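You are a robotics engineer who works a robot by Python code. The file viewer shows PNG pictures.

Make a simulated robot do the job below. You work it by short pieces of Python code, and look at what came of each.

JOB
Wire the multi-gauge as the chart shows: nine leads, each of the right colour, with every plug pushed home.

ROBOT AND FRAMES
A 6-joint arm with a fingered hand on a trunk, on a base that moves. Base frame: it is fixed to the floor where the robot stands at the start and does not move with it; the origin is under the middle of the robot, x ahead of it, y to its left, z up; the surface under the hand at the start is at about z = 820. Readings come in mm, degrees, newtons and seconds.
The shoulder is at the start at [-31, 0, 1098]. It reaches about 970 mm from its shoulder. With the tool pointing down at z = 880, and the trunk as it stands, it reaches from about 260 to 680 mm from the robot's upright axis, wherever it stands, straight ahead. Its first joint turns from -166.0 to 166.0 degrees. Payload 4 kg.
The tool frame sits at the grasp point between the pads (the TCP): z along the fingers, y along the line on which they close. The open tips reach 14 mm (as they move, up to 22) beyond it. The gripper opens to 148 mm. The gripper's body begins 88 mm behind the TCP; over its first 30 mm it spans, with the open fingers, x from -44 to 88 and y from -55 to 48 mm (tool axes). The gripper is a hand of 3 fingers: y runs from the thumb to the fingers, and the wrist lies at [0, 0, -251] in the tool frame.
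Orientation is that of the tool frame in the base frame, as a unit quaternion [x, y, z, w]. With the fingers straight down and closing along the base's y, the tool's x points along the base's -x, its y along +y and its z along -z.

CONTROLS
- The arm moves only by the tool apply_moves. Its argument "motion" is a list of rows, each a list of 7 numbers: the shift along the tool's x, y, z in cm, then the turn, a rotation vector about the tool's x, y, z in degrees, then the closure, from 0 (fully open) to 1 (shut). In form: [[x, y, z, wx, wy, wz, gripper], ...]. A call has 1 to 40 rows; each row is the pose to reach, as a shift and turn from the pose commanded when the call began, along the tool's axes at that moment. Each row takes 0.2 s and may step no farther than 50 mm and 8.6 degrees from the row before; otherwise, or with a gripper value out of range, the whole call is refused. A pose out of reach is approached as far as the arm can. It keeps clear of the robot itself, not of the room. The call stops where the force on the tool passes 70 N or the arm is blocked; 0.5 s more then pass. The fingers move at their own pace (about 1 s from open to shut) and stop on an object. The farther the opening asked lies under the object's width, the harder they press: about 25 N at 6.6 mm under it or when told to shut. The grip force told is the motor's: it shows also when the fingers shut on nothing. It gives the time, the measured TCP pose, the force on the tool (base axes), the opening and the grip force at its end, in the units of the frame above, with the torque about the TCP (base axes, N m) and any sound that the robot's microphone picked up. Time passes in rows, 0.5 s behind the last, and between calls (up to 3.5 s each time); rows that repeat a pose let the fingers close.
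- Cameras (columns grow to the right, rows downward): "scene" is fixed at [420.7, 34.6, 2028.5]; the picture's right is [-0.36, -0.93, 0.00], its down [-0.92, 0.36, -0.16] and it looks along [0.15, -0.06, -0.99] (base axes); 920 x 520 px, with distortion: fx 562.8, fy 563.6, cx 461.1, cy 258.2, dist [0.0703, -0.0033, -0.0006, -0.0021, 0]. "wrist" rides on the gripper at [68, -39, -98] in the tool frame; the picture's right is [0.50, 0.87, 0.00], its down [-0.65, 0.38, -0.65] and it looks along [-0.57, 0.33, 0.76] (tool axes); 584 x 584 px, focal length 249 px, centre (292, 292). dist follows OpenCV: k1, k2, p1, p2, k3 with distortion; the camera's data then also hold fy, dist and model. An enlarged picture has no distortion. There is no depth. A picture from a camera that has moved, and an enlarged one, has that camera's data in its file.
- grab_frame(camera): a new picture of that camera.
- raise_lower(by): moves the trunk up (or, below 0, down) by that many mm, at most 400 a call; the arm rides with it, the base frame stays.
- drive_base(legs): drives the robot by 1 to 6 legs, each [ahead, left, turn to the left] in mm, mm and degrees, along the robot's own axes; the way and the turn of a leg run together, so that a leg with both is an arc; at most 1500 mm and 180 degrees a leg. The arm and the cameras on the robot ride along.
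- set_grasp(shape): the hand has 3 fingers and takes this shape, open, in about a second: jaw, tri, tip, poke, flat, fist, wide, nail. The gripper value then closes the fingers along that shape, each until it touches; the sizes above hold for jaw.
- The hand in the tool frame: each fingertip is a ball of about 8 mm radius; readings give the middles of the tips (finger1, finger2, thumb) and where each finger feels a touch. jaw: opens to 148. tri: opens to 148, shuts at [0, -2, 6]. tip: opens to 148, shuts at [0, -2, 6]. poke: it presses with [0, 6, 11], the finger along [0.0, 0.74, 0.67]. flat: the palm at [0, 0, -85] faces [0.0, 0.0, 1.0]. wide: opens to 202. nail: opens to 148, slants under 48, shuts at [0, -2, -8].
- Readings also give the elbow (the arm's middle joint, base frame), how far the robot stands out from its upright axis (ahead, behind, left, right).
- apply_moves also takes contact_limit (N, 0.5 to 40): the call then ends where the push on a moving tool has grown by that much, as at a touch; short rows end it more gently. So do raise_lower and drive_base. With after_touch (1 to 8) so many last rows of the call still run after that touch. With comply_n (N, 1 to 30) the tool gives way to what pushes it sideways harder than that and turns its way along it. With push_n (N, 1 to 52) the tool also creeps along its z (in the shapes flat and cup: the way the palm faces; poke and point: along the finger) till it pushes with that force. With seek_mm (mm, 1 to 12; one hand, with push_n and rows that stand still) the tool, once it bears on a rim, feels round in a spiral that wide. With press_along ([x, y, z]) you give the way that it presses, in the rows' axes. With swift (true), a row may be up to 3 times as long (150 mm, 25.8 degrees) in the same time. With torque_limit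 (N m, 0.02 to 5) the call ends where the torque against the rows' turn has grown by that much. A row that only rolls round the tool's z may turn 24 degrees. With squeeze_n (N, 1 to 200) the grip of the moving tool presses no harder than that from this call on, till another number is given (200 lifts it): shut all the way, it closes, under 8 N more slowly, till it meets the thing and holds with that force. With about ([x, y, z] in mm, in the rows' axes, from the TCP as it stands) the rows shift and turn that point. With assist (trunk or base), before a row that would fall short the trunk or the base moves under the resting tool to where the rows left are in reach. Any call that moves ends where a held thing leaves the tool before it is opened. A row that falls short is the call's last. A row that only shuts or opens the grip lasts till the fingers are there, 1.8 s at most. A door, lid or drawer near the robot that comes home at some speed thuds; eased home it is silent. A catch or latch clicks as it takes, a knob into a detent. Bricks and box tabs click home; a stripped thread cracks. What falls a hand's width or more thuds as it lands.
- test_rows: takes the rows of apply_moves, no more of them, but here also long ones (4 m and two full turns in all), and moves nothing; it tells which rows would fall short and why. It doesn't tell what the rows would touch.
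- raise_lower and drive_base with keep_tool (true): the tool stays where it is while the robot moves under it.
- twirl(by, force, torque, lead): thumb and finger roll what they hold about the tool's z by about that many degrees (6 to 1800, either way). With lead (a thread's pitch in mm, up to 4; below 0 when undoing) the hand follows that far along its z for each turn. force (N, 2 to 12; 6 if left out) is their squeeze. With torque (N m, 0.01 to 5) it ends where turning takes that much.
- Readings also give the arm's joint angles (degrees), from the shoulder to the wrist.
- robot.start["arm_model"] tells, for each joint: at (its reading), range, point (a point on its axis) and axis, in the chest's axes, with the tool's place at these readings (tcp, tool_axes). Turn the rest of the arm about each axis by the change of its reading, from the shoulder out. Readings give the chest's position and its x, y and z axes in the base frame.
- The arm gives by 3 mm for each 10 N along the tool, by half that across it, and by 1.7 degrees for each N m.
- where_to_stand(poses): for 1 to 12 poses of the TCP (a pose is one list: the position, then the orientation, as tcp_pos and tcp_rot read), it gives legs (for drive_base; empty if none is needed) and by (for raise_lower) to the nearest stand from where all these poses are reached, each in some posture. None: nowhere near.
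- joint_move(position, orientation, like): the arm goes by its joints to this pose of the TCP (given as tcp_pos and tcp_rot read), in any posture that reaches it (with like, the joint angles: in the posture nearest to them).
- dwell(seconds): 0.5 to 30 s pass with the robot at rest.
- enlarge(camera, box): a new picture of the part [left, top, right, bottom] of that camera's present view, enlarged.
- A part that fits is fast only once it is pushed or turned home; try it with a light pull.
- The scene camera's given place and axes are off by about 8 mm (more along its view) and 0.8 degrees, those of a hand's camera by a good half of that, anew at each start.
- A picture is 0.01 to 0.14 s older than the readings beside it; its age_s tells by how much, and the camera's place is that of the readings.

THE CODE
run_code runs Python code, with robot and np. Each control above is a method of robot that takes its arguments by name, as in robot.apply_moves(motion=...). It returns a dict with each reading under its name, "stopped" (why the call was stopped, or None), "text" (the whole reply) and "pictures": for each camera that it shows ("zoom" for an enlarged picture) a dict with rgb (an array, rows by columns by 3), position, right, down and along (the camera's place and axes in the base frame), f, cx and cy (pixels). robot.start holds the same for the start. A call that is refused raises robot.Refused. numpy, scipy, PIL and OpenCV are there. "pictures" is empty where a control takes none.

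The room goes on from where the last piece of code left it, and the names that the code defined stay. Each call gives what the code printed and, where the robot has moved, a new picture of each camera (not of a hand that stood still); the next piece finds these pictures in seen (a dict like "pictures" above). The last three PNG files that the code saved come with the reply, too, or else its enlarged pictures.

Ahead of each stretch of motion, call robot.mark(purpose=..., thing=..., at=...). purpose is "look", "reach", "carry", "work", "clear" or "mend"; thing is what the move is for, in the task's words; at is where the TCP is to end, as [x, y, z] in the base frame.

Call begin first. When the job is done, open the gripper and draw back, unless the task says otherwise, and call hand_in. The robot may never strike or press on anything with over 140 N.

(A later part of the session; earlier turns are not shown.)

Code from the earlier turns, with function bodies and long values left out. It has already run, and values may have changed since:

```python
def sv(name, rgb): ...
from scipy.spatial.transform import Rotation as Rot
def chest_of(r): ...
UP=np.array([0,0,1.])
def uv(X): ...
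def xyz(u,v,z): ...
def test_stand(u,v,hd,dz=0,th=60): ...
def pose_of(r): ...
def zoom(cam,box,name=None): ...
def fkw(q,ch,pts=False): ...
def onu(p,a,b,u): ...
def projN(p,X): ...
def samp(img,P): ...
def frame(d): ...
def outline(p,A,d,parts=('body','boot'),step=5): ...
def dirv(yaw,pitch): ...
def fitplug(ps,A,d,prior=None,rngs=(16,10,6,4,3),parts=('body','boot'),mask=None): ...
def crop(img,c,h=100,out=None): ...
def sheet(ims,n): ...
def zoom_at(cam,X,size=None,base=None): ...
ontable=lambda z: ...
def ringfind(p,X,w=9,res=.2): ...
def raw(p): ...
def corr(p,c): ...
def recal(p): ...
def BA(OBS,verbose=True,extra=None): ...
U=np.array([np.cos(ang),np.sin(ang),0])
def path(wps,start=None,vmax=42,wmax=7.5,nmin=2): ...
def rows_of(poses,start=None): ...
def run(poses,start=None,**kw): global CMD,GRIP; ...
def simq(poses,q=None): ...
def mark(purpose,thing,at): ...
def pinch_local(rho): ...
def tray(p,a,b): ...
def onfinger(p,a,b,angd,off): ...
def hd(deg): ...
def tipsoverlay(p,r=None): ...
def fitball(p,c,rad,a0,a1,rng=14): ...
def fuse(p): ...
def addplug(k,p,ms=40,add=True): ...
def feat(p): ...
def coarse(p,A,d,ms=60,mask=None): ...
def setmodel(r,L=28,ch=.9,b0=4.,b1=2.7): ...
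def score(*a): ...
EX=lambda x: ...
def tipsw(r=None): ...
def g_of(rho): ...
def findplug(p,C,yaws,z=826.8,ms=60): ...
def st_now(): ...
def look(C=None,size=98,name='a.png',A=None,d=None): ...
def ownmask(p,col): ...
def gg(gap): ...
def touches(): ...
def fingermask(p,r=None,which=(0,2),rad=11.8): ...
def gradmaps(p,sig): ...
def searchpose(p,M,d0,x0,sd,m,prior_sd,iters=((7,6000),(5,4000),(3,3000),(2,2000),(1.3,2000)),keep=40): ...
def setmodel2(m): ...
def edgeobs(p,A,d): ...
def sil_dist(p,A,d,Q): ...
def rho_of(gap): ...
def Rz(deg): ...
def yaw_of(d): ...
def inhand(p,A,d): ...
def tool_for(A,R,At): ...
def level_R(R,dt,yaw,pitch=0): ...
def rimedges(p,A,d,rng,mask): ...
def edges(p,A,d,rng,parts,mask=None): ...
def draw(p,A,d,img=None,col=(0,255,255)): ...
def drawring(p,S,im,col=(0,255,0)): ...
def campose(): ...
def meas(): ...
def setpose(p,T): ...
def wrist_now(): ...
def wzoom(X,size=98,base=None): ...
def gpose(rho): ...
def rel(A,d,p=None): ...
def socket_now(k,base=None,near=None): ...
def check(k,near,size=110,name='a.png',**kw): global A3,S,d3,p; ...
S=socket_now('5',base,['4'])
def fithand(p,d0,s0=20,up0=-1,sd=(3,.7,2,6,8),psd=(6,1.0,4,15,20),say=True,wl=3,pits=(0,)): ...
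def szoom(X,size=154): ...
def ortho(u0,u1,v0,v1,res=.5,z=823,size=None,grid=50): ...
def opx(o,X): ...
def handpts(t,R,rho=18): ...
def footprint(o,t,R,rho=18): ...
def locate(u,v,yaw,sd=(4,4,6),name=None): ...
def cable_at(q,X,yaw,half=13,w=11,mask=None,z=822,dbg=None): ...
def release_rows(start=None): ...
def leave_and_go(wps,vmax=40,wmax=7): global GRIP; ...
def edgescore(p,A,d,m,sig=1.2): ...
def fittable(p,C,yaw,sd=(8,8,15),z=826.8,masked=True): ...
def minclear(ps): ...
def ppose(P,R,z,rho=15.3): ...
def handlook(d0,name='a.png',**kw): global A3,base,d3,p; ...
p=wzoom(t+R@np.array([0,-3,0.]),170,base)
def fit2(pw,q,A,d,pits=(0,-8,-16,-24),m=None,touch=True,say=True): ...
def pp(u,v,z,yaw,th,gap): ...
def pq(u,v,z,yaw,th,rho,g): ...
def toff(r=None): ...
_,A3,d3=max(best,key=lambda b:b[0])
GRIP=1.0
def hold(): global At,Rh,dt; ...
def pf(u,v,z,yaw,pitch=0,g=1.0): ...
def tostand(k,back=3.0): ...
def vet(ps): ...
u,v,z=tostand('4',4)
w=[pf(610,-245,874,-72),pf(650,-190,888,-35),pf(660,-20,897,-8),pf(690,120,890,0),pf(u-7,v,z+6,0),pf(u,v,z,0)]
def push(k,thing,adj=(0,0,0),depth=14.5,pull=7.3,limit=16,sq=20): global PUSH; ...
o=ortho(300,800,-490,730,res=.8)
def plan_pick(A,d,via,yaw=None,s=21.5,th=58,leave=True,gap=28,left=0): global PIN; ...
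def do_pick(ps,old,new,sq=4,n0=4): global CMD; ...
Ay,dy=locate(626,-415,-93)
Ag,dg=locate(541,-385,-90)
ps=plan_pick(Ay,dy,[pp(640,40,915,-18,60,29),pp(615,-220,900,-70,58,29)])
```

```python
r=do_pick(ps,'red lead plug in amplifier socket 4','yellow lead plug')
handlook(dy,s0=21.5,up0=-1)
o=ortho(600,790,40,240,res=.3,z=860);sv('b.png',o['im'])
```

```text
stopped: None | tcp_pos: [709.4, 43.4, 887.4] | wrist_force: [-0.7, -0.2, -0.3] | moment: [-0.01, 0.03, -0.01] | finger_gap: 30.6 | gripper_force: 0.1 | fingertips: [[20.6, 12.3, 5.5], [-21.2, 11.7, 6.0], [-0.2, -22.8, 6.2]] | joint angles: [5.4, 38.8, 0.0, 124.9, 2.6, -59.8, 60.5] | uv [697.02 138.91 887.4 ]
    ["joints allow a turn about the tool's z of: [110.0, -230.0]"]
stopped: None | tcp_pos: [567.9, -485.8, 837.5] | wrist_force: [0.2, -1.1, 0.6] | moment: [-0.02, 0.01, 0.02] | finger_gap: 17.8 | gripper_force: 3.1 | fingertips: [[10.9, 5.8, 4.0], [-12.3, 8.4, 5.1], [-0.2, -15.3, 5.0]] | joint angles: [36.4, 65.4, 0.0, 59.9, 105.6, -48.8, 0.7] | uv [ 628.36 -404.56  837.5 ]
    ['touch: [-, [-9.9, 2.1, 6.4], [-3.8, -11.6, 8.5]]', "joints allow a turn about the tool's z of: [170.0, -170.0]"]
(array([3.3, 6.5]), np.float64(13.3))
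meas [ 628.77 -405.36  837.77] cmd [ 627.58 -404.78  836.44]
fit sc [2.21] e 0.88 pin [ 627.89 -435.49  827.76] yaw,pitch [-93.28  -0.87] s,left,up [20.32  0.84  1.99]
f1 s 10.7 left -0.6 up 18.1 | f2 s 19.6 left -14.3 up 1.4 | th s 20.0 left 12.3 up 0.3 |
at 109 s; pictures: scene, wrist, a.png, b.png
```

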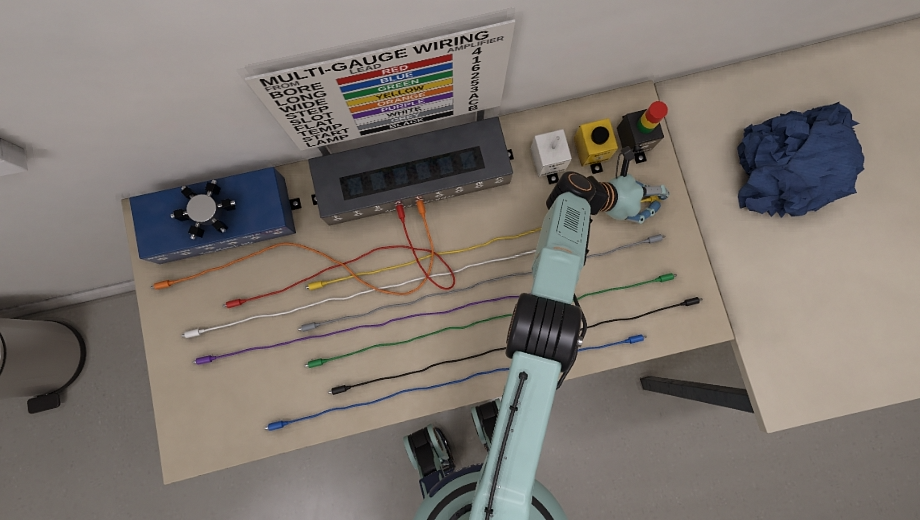

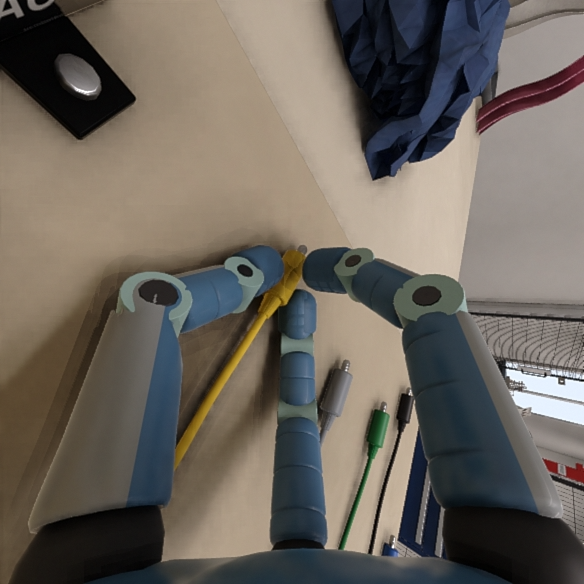

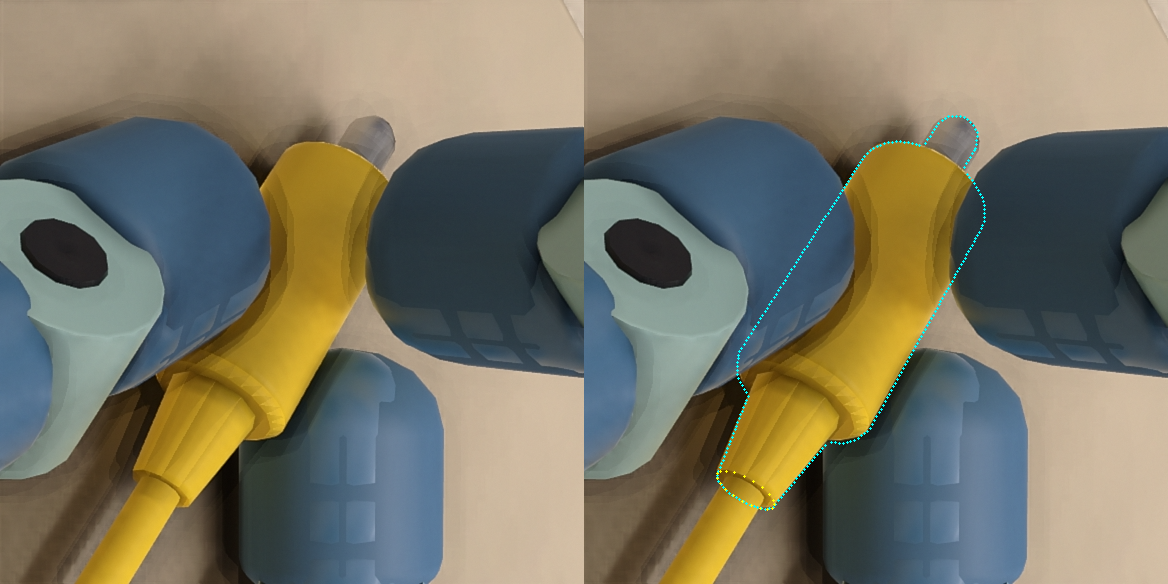

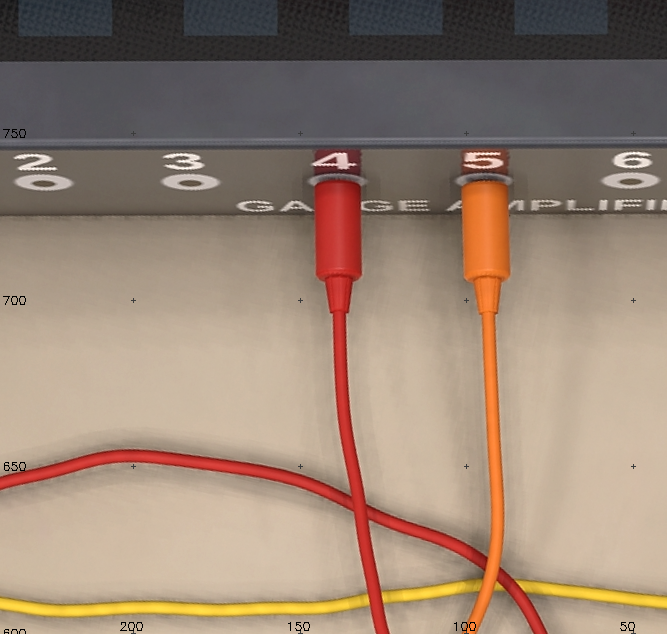

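```python
def plan_hop(Ar,dr,yaw,top=851,land=844.6,vmax=24,sr=13.5,via=None):
    "from the pinch on the table to the back of the plug whose front is Ar"
    global RST
    u0,v0,y0,th=PIN;u,v,_=uv(Ar-sr*dr);g=GRIP;RST=(u,v,yaw,th);L=np.hypot(u-u0,v-v0);f=min(.3,14/L)
    w=[pq(u0+(u-u0)*f*.4,v0+(v-v0)*f*.4,841,y0,th,15,g)]+(via or [pq((u0+u)/2,(v0+v)/2,top,(y0+yaw)/2,th,15,g)])+[pq(u+(u0-u)*f*.3,v+(v0-v)*f*.3,top-1,yaw,th,15,g)]
    return path(w,start=CMD,vmax=vmax,wmax=5)+[pq(u,v,land+1.5,yaw,th,15,g),pq(u,v,land,yaw,th,15,g)]
ps=plan_hop(Ag,dg,-96);vet(ps);print([uv(a[0]) for a in ps])
mark('carry','yellow lead plug, rest it on the grey plug for a deeper grip',ps[-1][0])
r=run(ps,start=CMD,squeeze_n=4.5);print(toff())
handlook(hd(-96),s0=20.5,up0=0,pits=(0,8))
sv('a.png',np.hstack([p['rgb'],draw(p,Ag,dg,draw(p,A3,d3),(255,0,255))]))
```

```text
rows 8 max dq 6.1 err 0.0 q range [ 37.  53.   0.  62.  94. -48.   1.] [ 39.  64.   0.  86. 105. -46.  19.] clear 35.6
[array([ 624.88, -404.08,  846.47]), array([ 608.17, -399.74,  857.  ]), array([ 588.23, -394.56,  860.44]), array([ 567.98, -389.3 ,  860.46]), array([ 553.41, -385.51,  860.  ]), array([ 546.13, -383.62,  859.54]), array([ 542.07, -382.56,  855.64]), array([ 542.07, -382.56,  854.14])]
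stopped: None | tcp_pos: [485.1, -452.5, 854.0] | wrist_force: [-0.1, 0.8, 0.0] | moment: [0.05, 0.0, -0.03] | finger_gap: 15.0 | gripper_force: 4.3 | fingertips: [[7.2, 5.1, 2.8], [-12.3, 8.4, 5.1], [0.2, -14.5, 6.7]] | joint angles: [38.5, 53.1, 0.0, 85.8, 93.7, -45.9, 18.2] | uv [ 541.82 -382.76  854.  ]
    ['touch: [-, [-9.9, 1.6, 7.0], [-3.8, -11.0, 6.4]]', "joints allow a turn about the tool's z of: [150.0, -190.0]"]
(array([4. , 3.4]), np.float64(13.1))
meas [ 541.98 -382.28  854.74] cmd [ 542.07 -382.56  854.14]
fit sc [2.22 2.24] e 0.63 pin [ 538.97 -412.57  844.74] yaw,pitch [-97.04   0.24] s,left,up [19.81  0.72  1.56]
f1 s 13.5 left -1.4 up 16.1 | f2 s 19.4 left -14.1 up 2.0 | th s 19.0 left 12.0 up 0.5 |
at 111 s; pictures: scene, wrist, a.png
```

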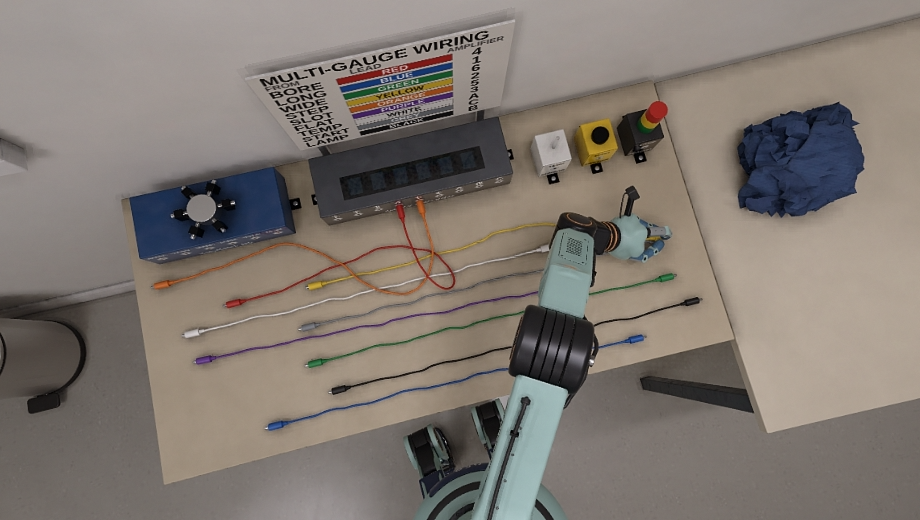

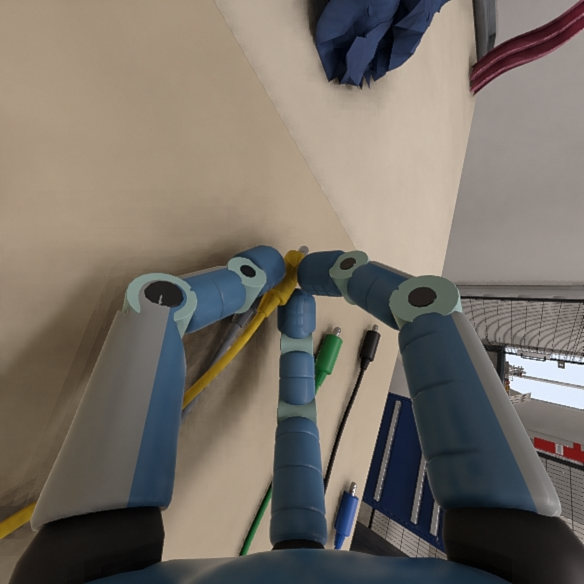

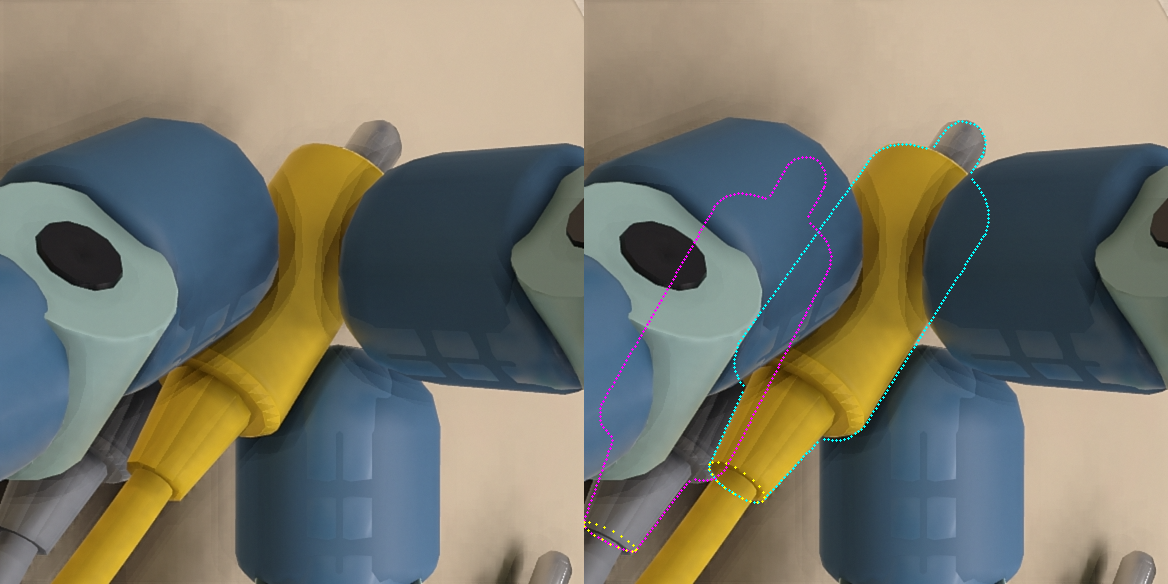

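```python
def plan_settle(z=835.6,back=1.0,dth=0):
    u,v,yaw,th=RST;b=uv(hd(yaw));z0=uv(CMD[0]+CMD[1]@pinch_local(15))[2]
    return [pq(u-b[0]*back*f,v-b[1]*back*f,z0+(z-z0)*f,yaw,th+dth*f,15,GRIP) for f in (.3,.6,.85,1)]
ps=plan_settle()
mark('work','yellow lead plug, slide the fingers lower on it',ps[-1][0])
r=run(ps,start=CMD,squeeze_n=2);print(toff())
handlook(hd(-96),s0=21,up0=4,sd=(3,.7,2.5,6,6),pits=(0,8))
sv('a.png',np.hstack([p['rgb'],draw(p,Ag,dg,draw(p,A3,d3),(255,0,255))]))
```

```text
stopped: None | tcp_pos: [484.1, -450.3, 847.9] | wrist_force: [0.0, 0.0, 2.7] | moment: [-0.01, 0.01, 0.0] | finger_gap: 15.0 | gripper_force: 1.9 | fingertips: [[10.9, 6.0, 5.4], [-11.2, 8.1, 5.1], [0.2, -14.5, 6.7]] | joint angles: [38.4, 53.9, 0.0, 85.7, 93.2, -45.9, 19.1] | uv [ 540.53 -380.72  847.9 ]
    ['touch: [-, [-9.0, 3.6, 4.9], [-2.3, -9.7, 5.3]]', "joints allow a turn about the tool's z of: [150.0, -190.0]"]
(array([ 0.6, -2.4]), np.float64(12.7))
meas [ 541.15 -380.86  847.34] cmd [ 542.17 -381.57  845.14]
fit sc [2.32 2.33] e 0.66 pin [ 538.3  -411.82  841.52] yaw,pitch [-96.5   -1.09] s,left,up [20.15  0.7   6.1 ]
f1 s 10.3 left -0.3 up 13.1 | f2 s 19.8 left -13.3 up -2.2 | th s 19.4 left 12.0 up -4.3 |
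at 112 s; pictures: scene, wrist, a.png
```

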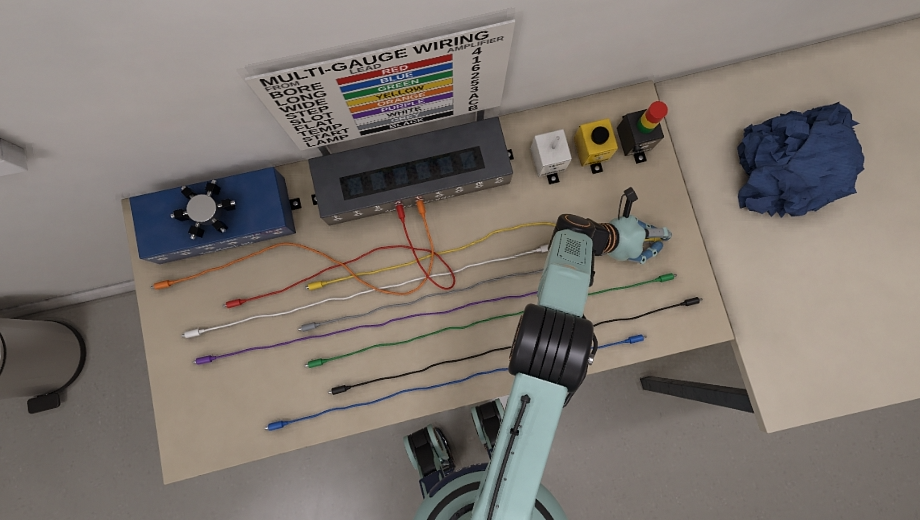

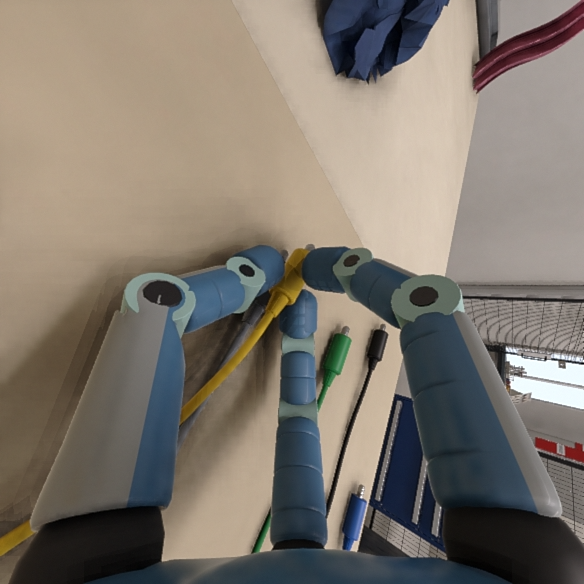

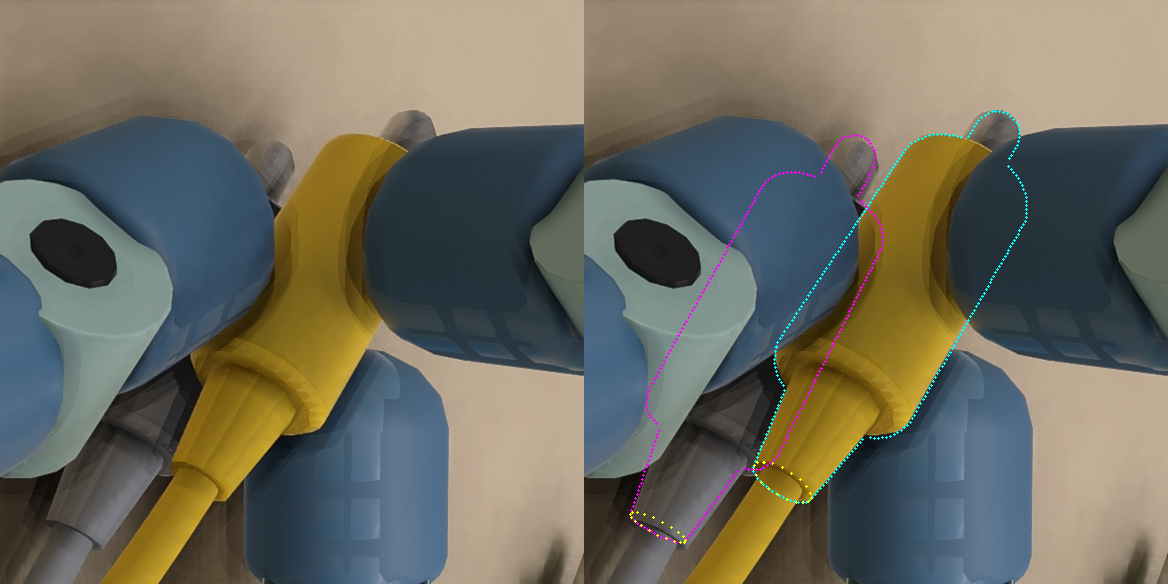

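```python
def plan_carry(k,via,back=4.5,vmax=40,ap=None):
    "shut, lift off the rest and go to the stand in front of socket k; via: (u,v,z,yaw[,pitch]) of the plug's front"
    global GRIP
    hold();t,R=CMD;GRIP=1.0;u,v,z=tostand(k,back)
    st=[(t+UP*.6,R,1.0),(t+UP*2.5,R,1.0)]
    w=[(t+UP*14,R,1.0)]+[pf(*a) for a in via]+(ap or [pf(u-7,v,z+7,0)])+[pf(u,v,z,0)]
    return st+path(w,start=st[-1][:2],vmax=vmax,wmax=7.5)
ps=plan_carry('2',[(575,-385,878,-68),(625,-270,895,-30),(640,0,905,-5),(685,205,893,0)]);vet(ps);print([uv(a[0]) for a in ps[:6]])
mark('carry','yellow lead plug to amplifier socket 2',ps[-1][0])
r=run(ps,start=CMD,squeeze_n=14);print(toff())
check('2',['1','3'],s0=20.5,up0=4.5,sd=(3,.7,2.5,6,6))
```

```text
At [ 5.9  2.9 21. ] rel tilt 58.9
rows 27 max dq 13.8 err 0.0 q range [ -6.  28.   0.  85. -26. -52.  18.] [ 47.  54.   0. 136.  93. -34.  75.] clear 15.2
[array([ 542.17, -381.57,  845.74]), array([ 542.17, -381.57,  847.64]), array([ 543.04, -381.1 ,  864.93]), array([ 548.7 , -377.86,  873.02]), array([ 554.55, -374.21,  876.98]), array([ 560.68, -369.97,  880.17])]
stopped: None | tcp_pos: [724.4, 130.8, 865.5] | wrist_force: [-0.1, 0.1, -0.6] | moment: [0.0, 0.0, 0.0] | finger_gap: 15.1 | gripper_force: 9.6 | fingertips: [[8.9, 3.6, 4.2], [-11.4, 7.6, 4.4], [-0.3, -13.4, 5.3]] | joint angles: [-5.7, 38.9, 0.0, 119.2, 15.7, -46.6, 54.7] | uv [700.07 227.54 865.5 ]
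    ['touch: [[4.7, 0.4, 6.3], [-7.8, 2.5, 5.5], [-0.7, -8.9, 4.8]]', "joints allow a turn about the tool's z of: [110.0, -220.0]"]
(array([ 0.2, -5.9]), np.float64(11.9))
meas [700.67 226.72 865.48] cmd [699.48 226.3  864.98]
fit sc [2.11] e 0.67 pin [731.87 228.99 855.18] yaw,pitch [ 2.31 -9.18] s,left,up [20.71  1.06  5.55]
f1 s 15.2 left 0.1 up 12.4 | f2 s 21.2 left -13.3 up -2.1 | th s 20.1 left 10.4 up -3.2 | 
pin - socket [-3.3   2.52 -5.85]
at 119 s; pictures: scene, wrist, a.png
```

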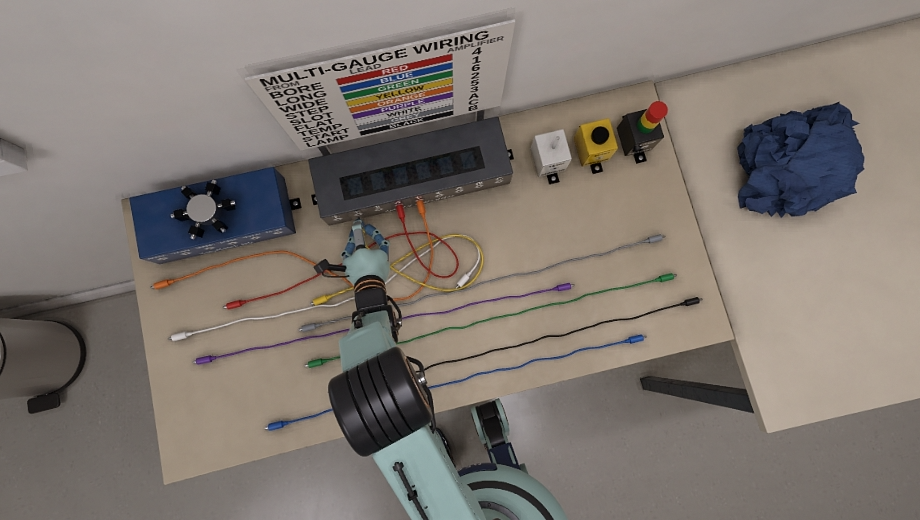

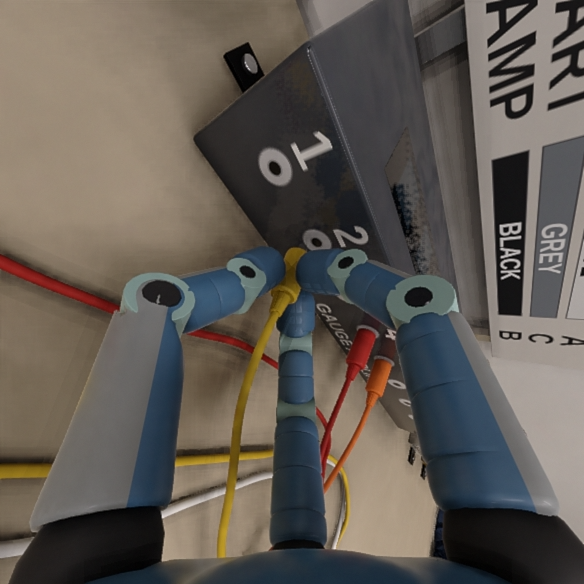

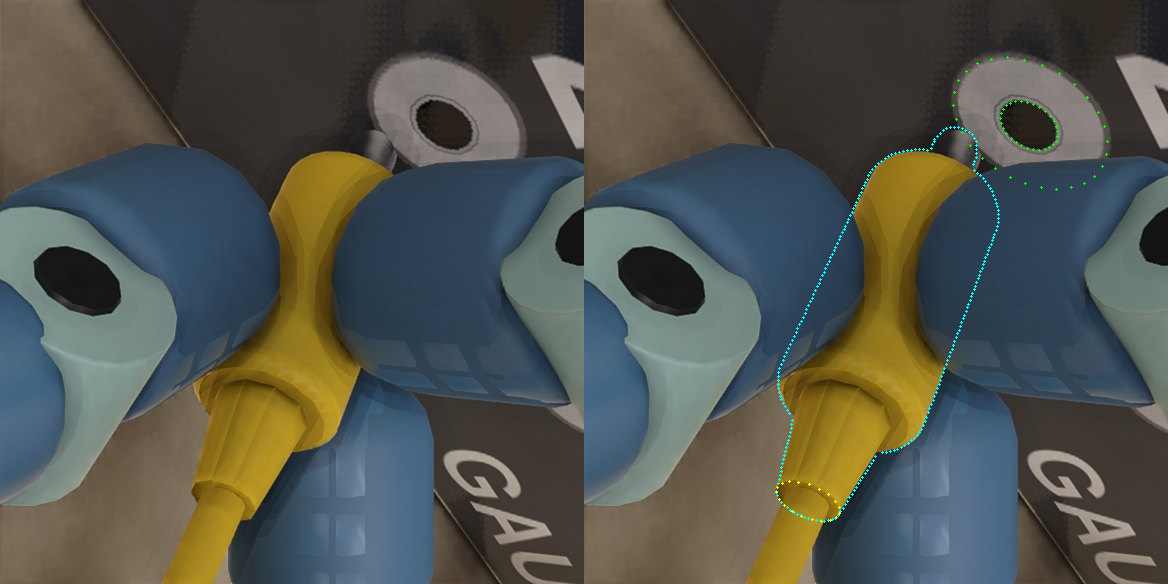

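```python
def push(k,thing,adj=(0,0,0),depth=14.5,pull=8,limit=16,sq=20,yaw=0,pitch=0):
    "line the held pin up with the socket as last seen, press home, then pull lightly"
    global PUSH
    t,R=p['tool'];At,dt=inhand(p,A3,d3);R2=level_R(R,dt,yaw,pitch)
    tc,Rc=CMD;dR=R2@R.T;Pt=At+9.8*dt
    def at(x,f=1):
        Rf=Rot.from_rotvec(Rot.from_matrix(dR).as_rotvec()*f).as_matrix();P=(A3+9.8*d3)*(1-f)+f*(S+xyz(*adj)+U*x)
        return (tc+(P-Rf@R@Pt-t),Rf@Rc,1.0)
    g=-(A3+9.8*d3-S)@U;x0=-min(g,1.8);ang=np.degrees(Rot.from_matrix(dR).magnitude());e=np.linalg.norm(at(x0)[0]-tc)
    n=int(max(1,np.ceil(ang/5),np.ceil(e/4.5)))
    ps=[at(x0,(i+1)/n) for i in range(n)]+([at((x0-.3)/2)] if n>1 else [])
    xs=[-.3,2.5,5.5,8.5,11.5,depth-1,depth,depth]
    if pull: xs+=[depth-4,depth-pull,depth-pull,depth-pull]
    ps+=[at(x) for x in xs];PUSH=at
    mark('work',thing,at(depth)[0])
    r=run(ps,start=CMD,squeeze_n=sq,contact_limit=limit);print('force uvz',uv(np.array(r['wrist_force'])),toff());return r
r=push('2','yellow lead plug, press into amplifier socket 2')
check('2',['1','3'],s0=20.5,up0=4.5,sd=(3,.7,2.5,6,6))
o=ortho(300,800,-490,730,res=.8);sv('map.png',o['im'])
```

```text
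stopped: None | tcp_pos: [735.5, 127.0, 865.2] | wrist_force: [5.6, 1.7, 1.7] | moment: [0.02, -0.08, 0.05] | finger_gap: 15.4 | gripper_force: 20.4 | fingertips: [[8.5, 3.7, 3.3], [-11.4, 7.6, 4.4], [-0.3, -13.4, 3.9]] | joint angles: [-6.8, 44.2, 0.0, 118.2, 17.7, -60.4, 56.1] | uv [711.58 225.27 865.2 ]
    ['mean force: [6.01, 1.65, 1.75]', 'touch: [[3.9, 1.1, 6.5], [-8.8, 3.6, 3.9], [-0.9, -9.2, 3.5]]', "joints allow a turn about the tool's z of: [110.0, -220.0]", 'heard: snap']
force uvz [5.32 2.44 1.7 ] (array([-1.2, -5.3]), np.float64(11.9))
meas [712.09 225.68 865.11] cmd [707.97 225.04 865.72]
fit sc [2.15] e 0.65 pin [744.25 227.63 860.69] yaw,pitch [2.17 0.35] s,left,up [21.04  0.83  5.85]
f1 s 15.8 left -0.1 up 11.9 | f2 s 21.4 left -13.1 up -2.6 | th s 20.6 left 10.6 up -3.3 | 
pin - socket [9.08 0.34 0.01]
at 122 s; pictures: scene, wrist, a.png, map.png
```

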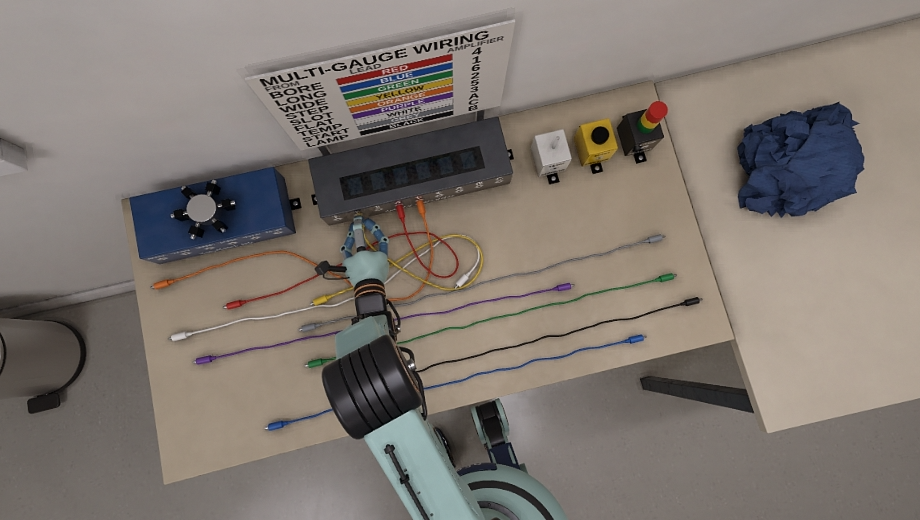

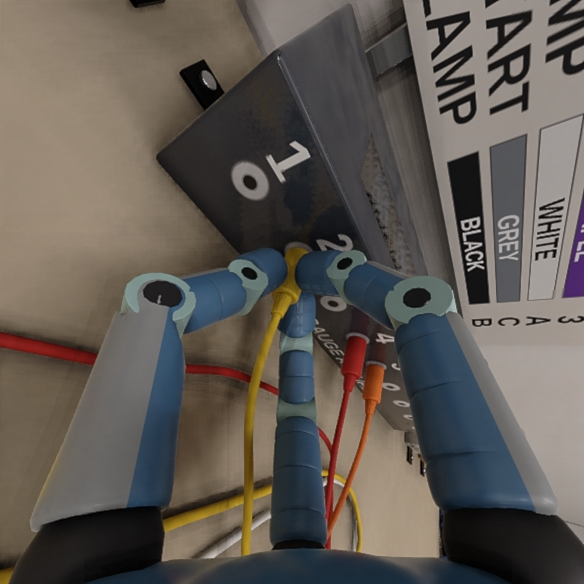

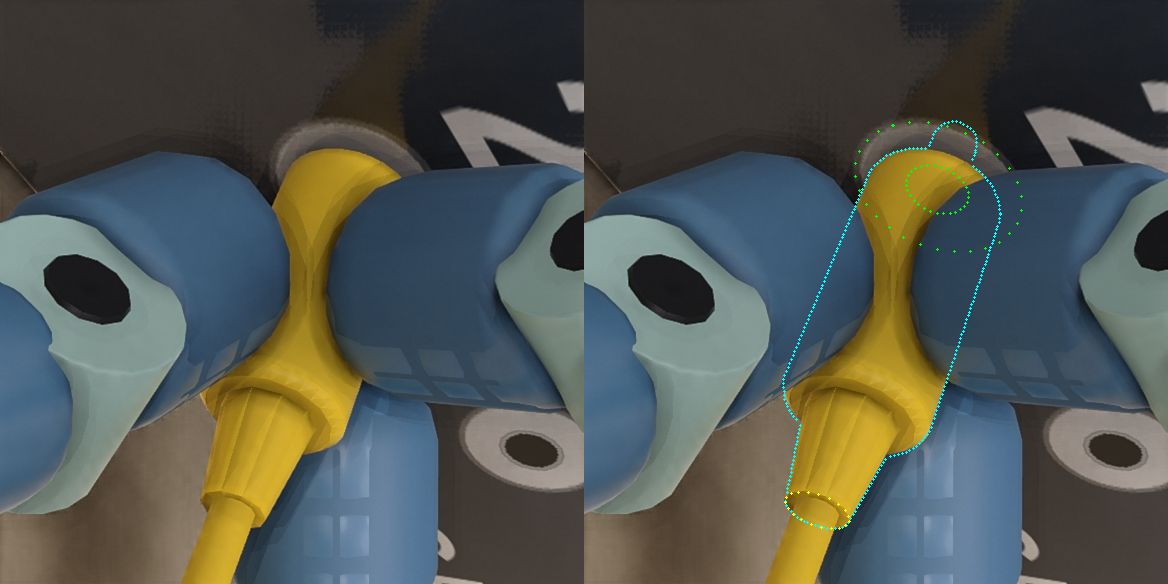

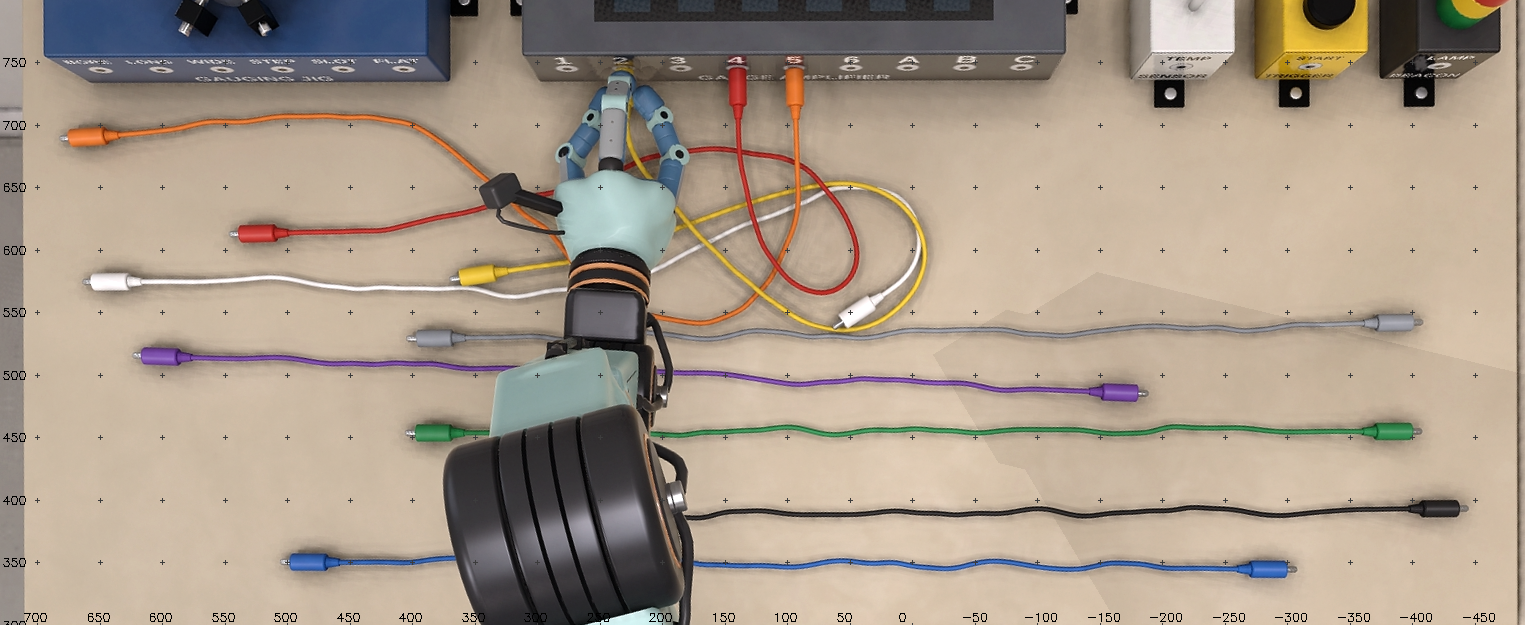

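```python
o=ortho(490,750,-60,260,res=.3,grid=25);sv('a.png',o['im'])
Aw,dw=locate(551,45,125,name='b.png')
base=wrist_now();sv('c.png',base['rgb'])
```

```text
plug front [542.9   56.29 826.8 ] yaw 123.9 sc 2.42 e 0.52
at 122 s; pictures: a.png, b.png, c.png
```

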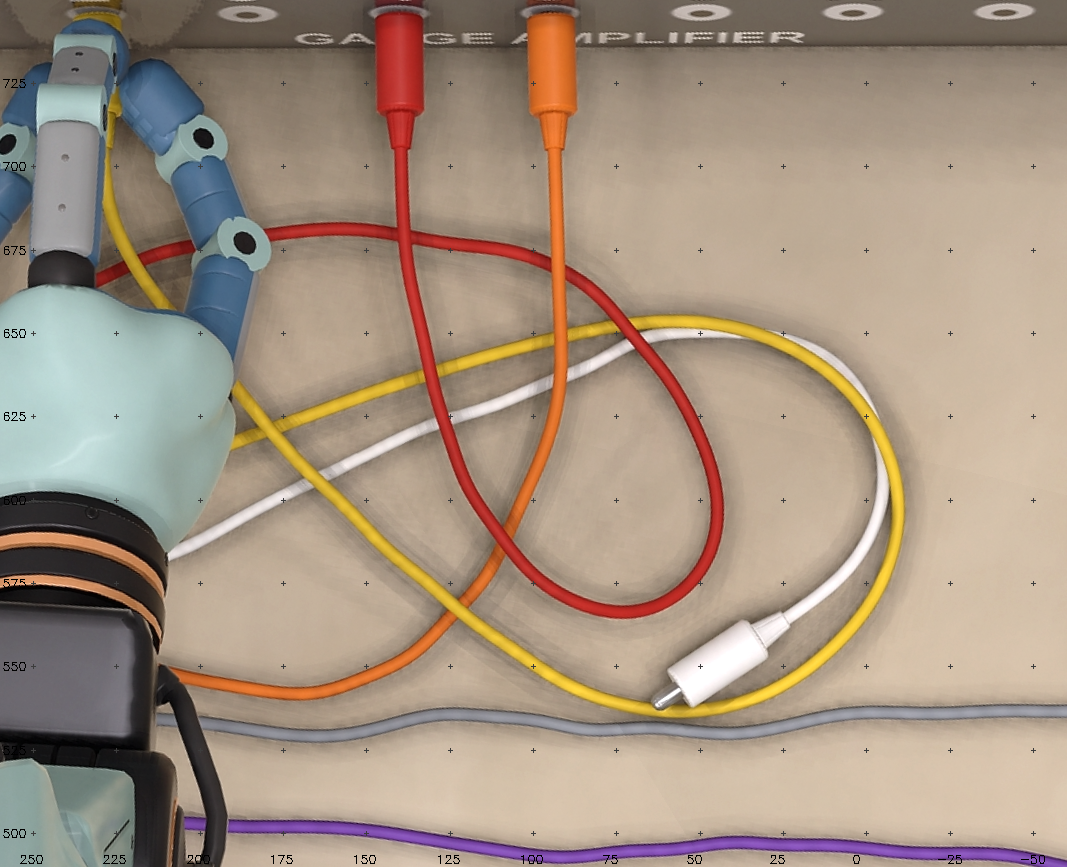

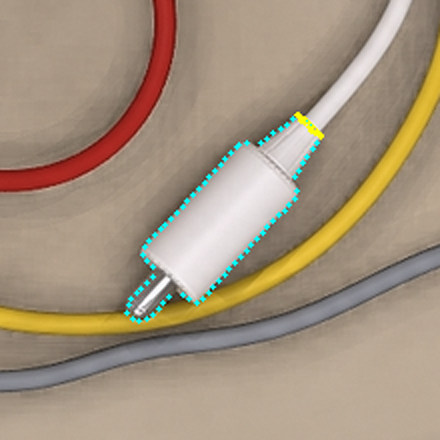

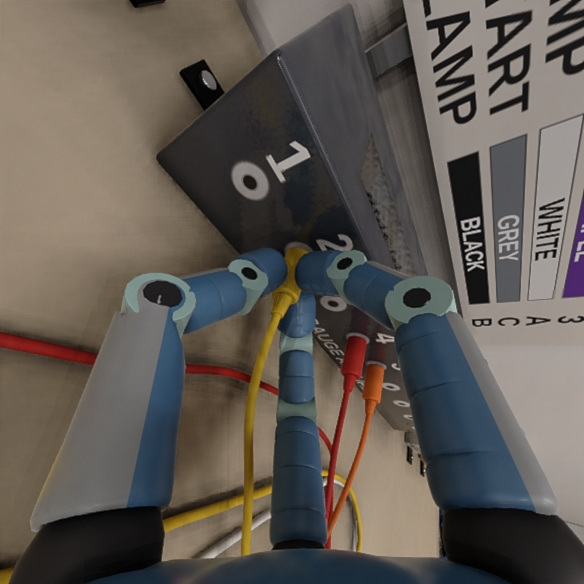

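```python
aw=np.cross(UP,dw);yw=yaw_of(dw)
def lane(s,l,z,th,gap,g=None,rho=None):
    u,v,_=uv(Aw-s*dw+aw*l)
    return pp(u,v,z,yw,th,gap) if g is None else pq(u,v,z,yw,th,rho,g)
w=[pp(640,175,915,30,56,28),pp(580,60,895,95,48,25),lane(24,-.5,856,46,24),lane(21.5,-1,839,46,23)]
ps=leave_and_go(w)+[lane(21.5,-1.5,834,46,22),lane(21.5,-4.3,832,46,17.5),lane(21.5,-4.3,828.6,46,17),lane(21.5,-4.3,827.8,46,0,gg(13),15.5),lane(21.5,-4.3,827.6,46,0,gg(11.5),15)]
vet(ps);print(robot.test_rows(motion=rows_of(ps,CMD))['text'])
o=ortho(700,800,-260,-60,res=.25,z=896,grid=25);sv('a.png',o['im'])
o=ortho(700,800,-460,-260,res=.25,z=896,grid=25);sv('b.png',o['im'])
```

```text
rows 30 max dq 15.2 err 0.0 q range [  -7.   26.    0.   71. -153.  -89.   56.] [ 34.  56.   0. 131.  18. -45.  96.] clear 4.1
every row is in reach
fingertips at the last pose, as now bent (base frame): [[555.0, -26.0, 841.0], [570.0, -29.0, 829.0], [550.0, -40.0, 829.0]]
at 122 s; pictures: scene, wrist, a.png, b.png
```

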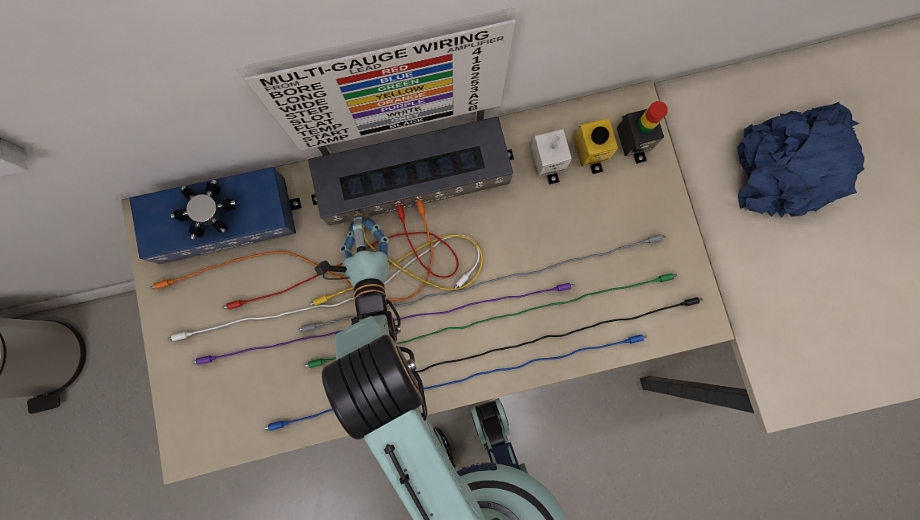

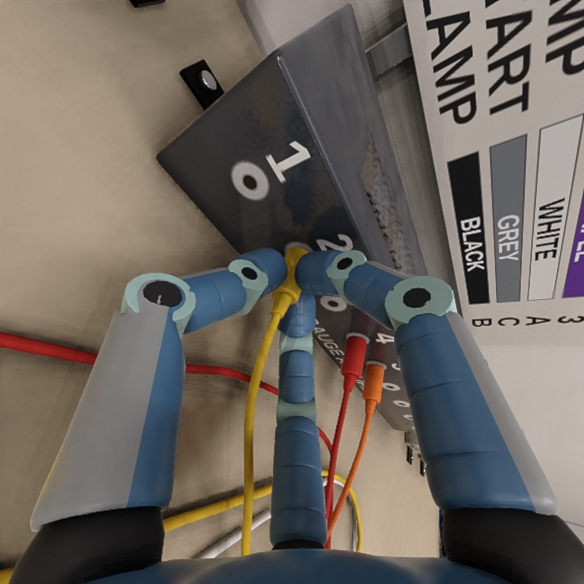

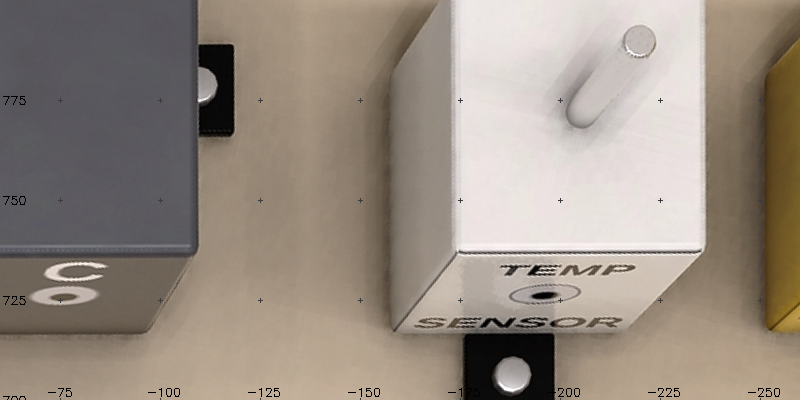

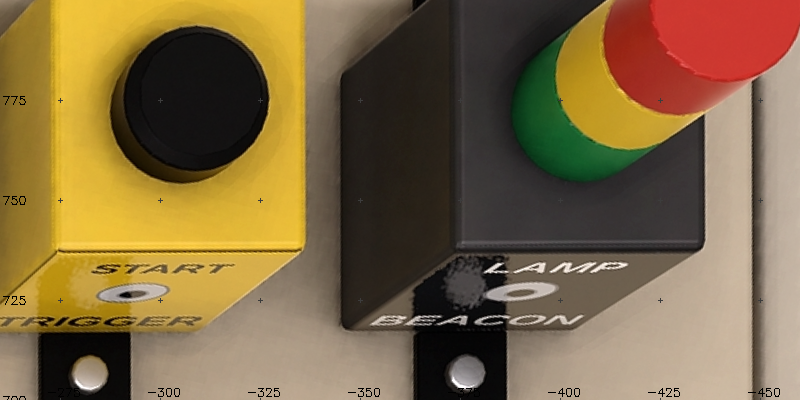

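```python
r=do_pick(ps,'yellow lead plug in amplifier socket 2','white lead plug')
print([uv(a) for a in tipsw()])
handlook(dw,s0=21.5,up0=-1)
q=szoom(xyz(555,38,827));sv('b.png',q['rgb'])
```

```text
stopped: None | tcp_pos: [717.4, 131.2, 885.9] | wrist_force: [-0.3, 0.2, 0.4] | moment: [-0.02, -0.01, -0.03] | finger_gap: 29.5 | gripper_force: 0.1 | fingertips: [[18.1, 11.4, 4.9], [-20.7, 12.3, 5.5], [0.5, -21.4, 5.8]] | joint angles: [-7.7, 40.2, 0.0, 122.5, 18.8, -60.4, 55.8] | uv [693.08 226.99 885.9 ]
    ["joints allow a turn about the tool's z of: [110.0, -220.0]"]
stopped: None | tcp_pos: [557.7, -33.5, 838.5] | wrist_force: [-3.7, 0.1, 7.6] | moment: [-0.02, 0.13, 0.0] | finger_gap: 18.3 | gripper_force: 4.2 | fingertips: [[10.0, 6.0, 3.2], [-11.5, 6.9, 5.7], [-0.3, -12.9, 4.3]] | joint angles: [29.4, 56.2, 0.0, 70.8, -152.8, -87.5, 81.4] | uv [557.11  42.21 838.5 ]
    ['touch: [-, [-9.5, 1.9, 5.9], [-4.0, -9.3, 6.1]]', "joints allow a turn about the tool's z of: [90.0, -250.0]"]
(array([1.7, 5.9]), np.float64(11.4))
[array([551.51,  50.98, 844.66]), array([567.06,  48.35, 829.8 ]), array([548.79,  34.75, 830.74])]
meas [556.09  42.71 837.98] cmd [557.95  41.57 837.16]
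fit sc [2.02] e 0.78 pin [539.31  65.79 827.43] yaw,pitch [124.76  -1.34] s,left,up [20.87  0.54  1.03]
f1 s 8.7 left -1.0 up 16.3 | f2 s 19.4 left -12.3 up 1.2 | th s 20.2 left 10.5 up 2.1 |
at 129 s; pictures: scene, wrist, a.png, b.png
```

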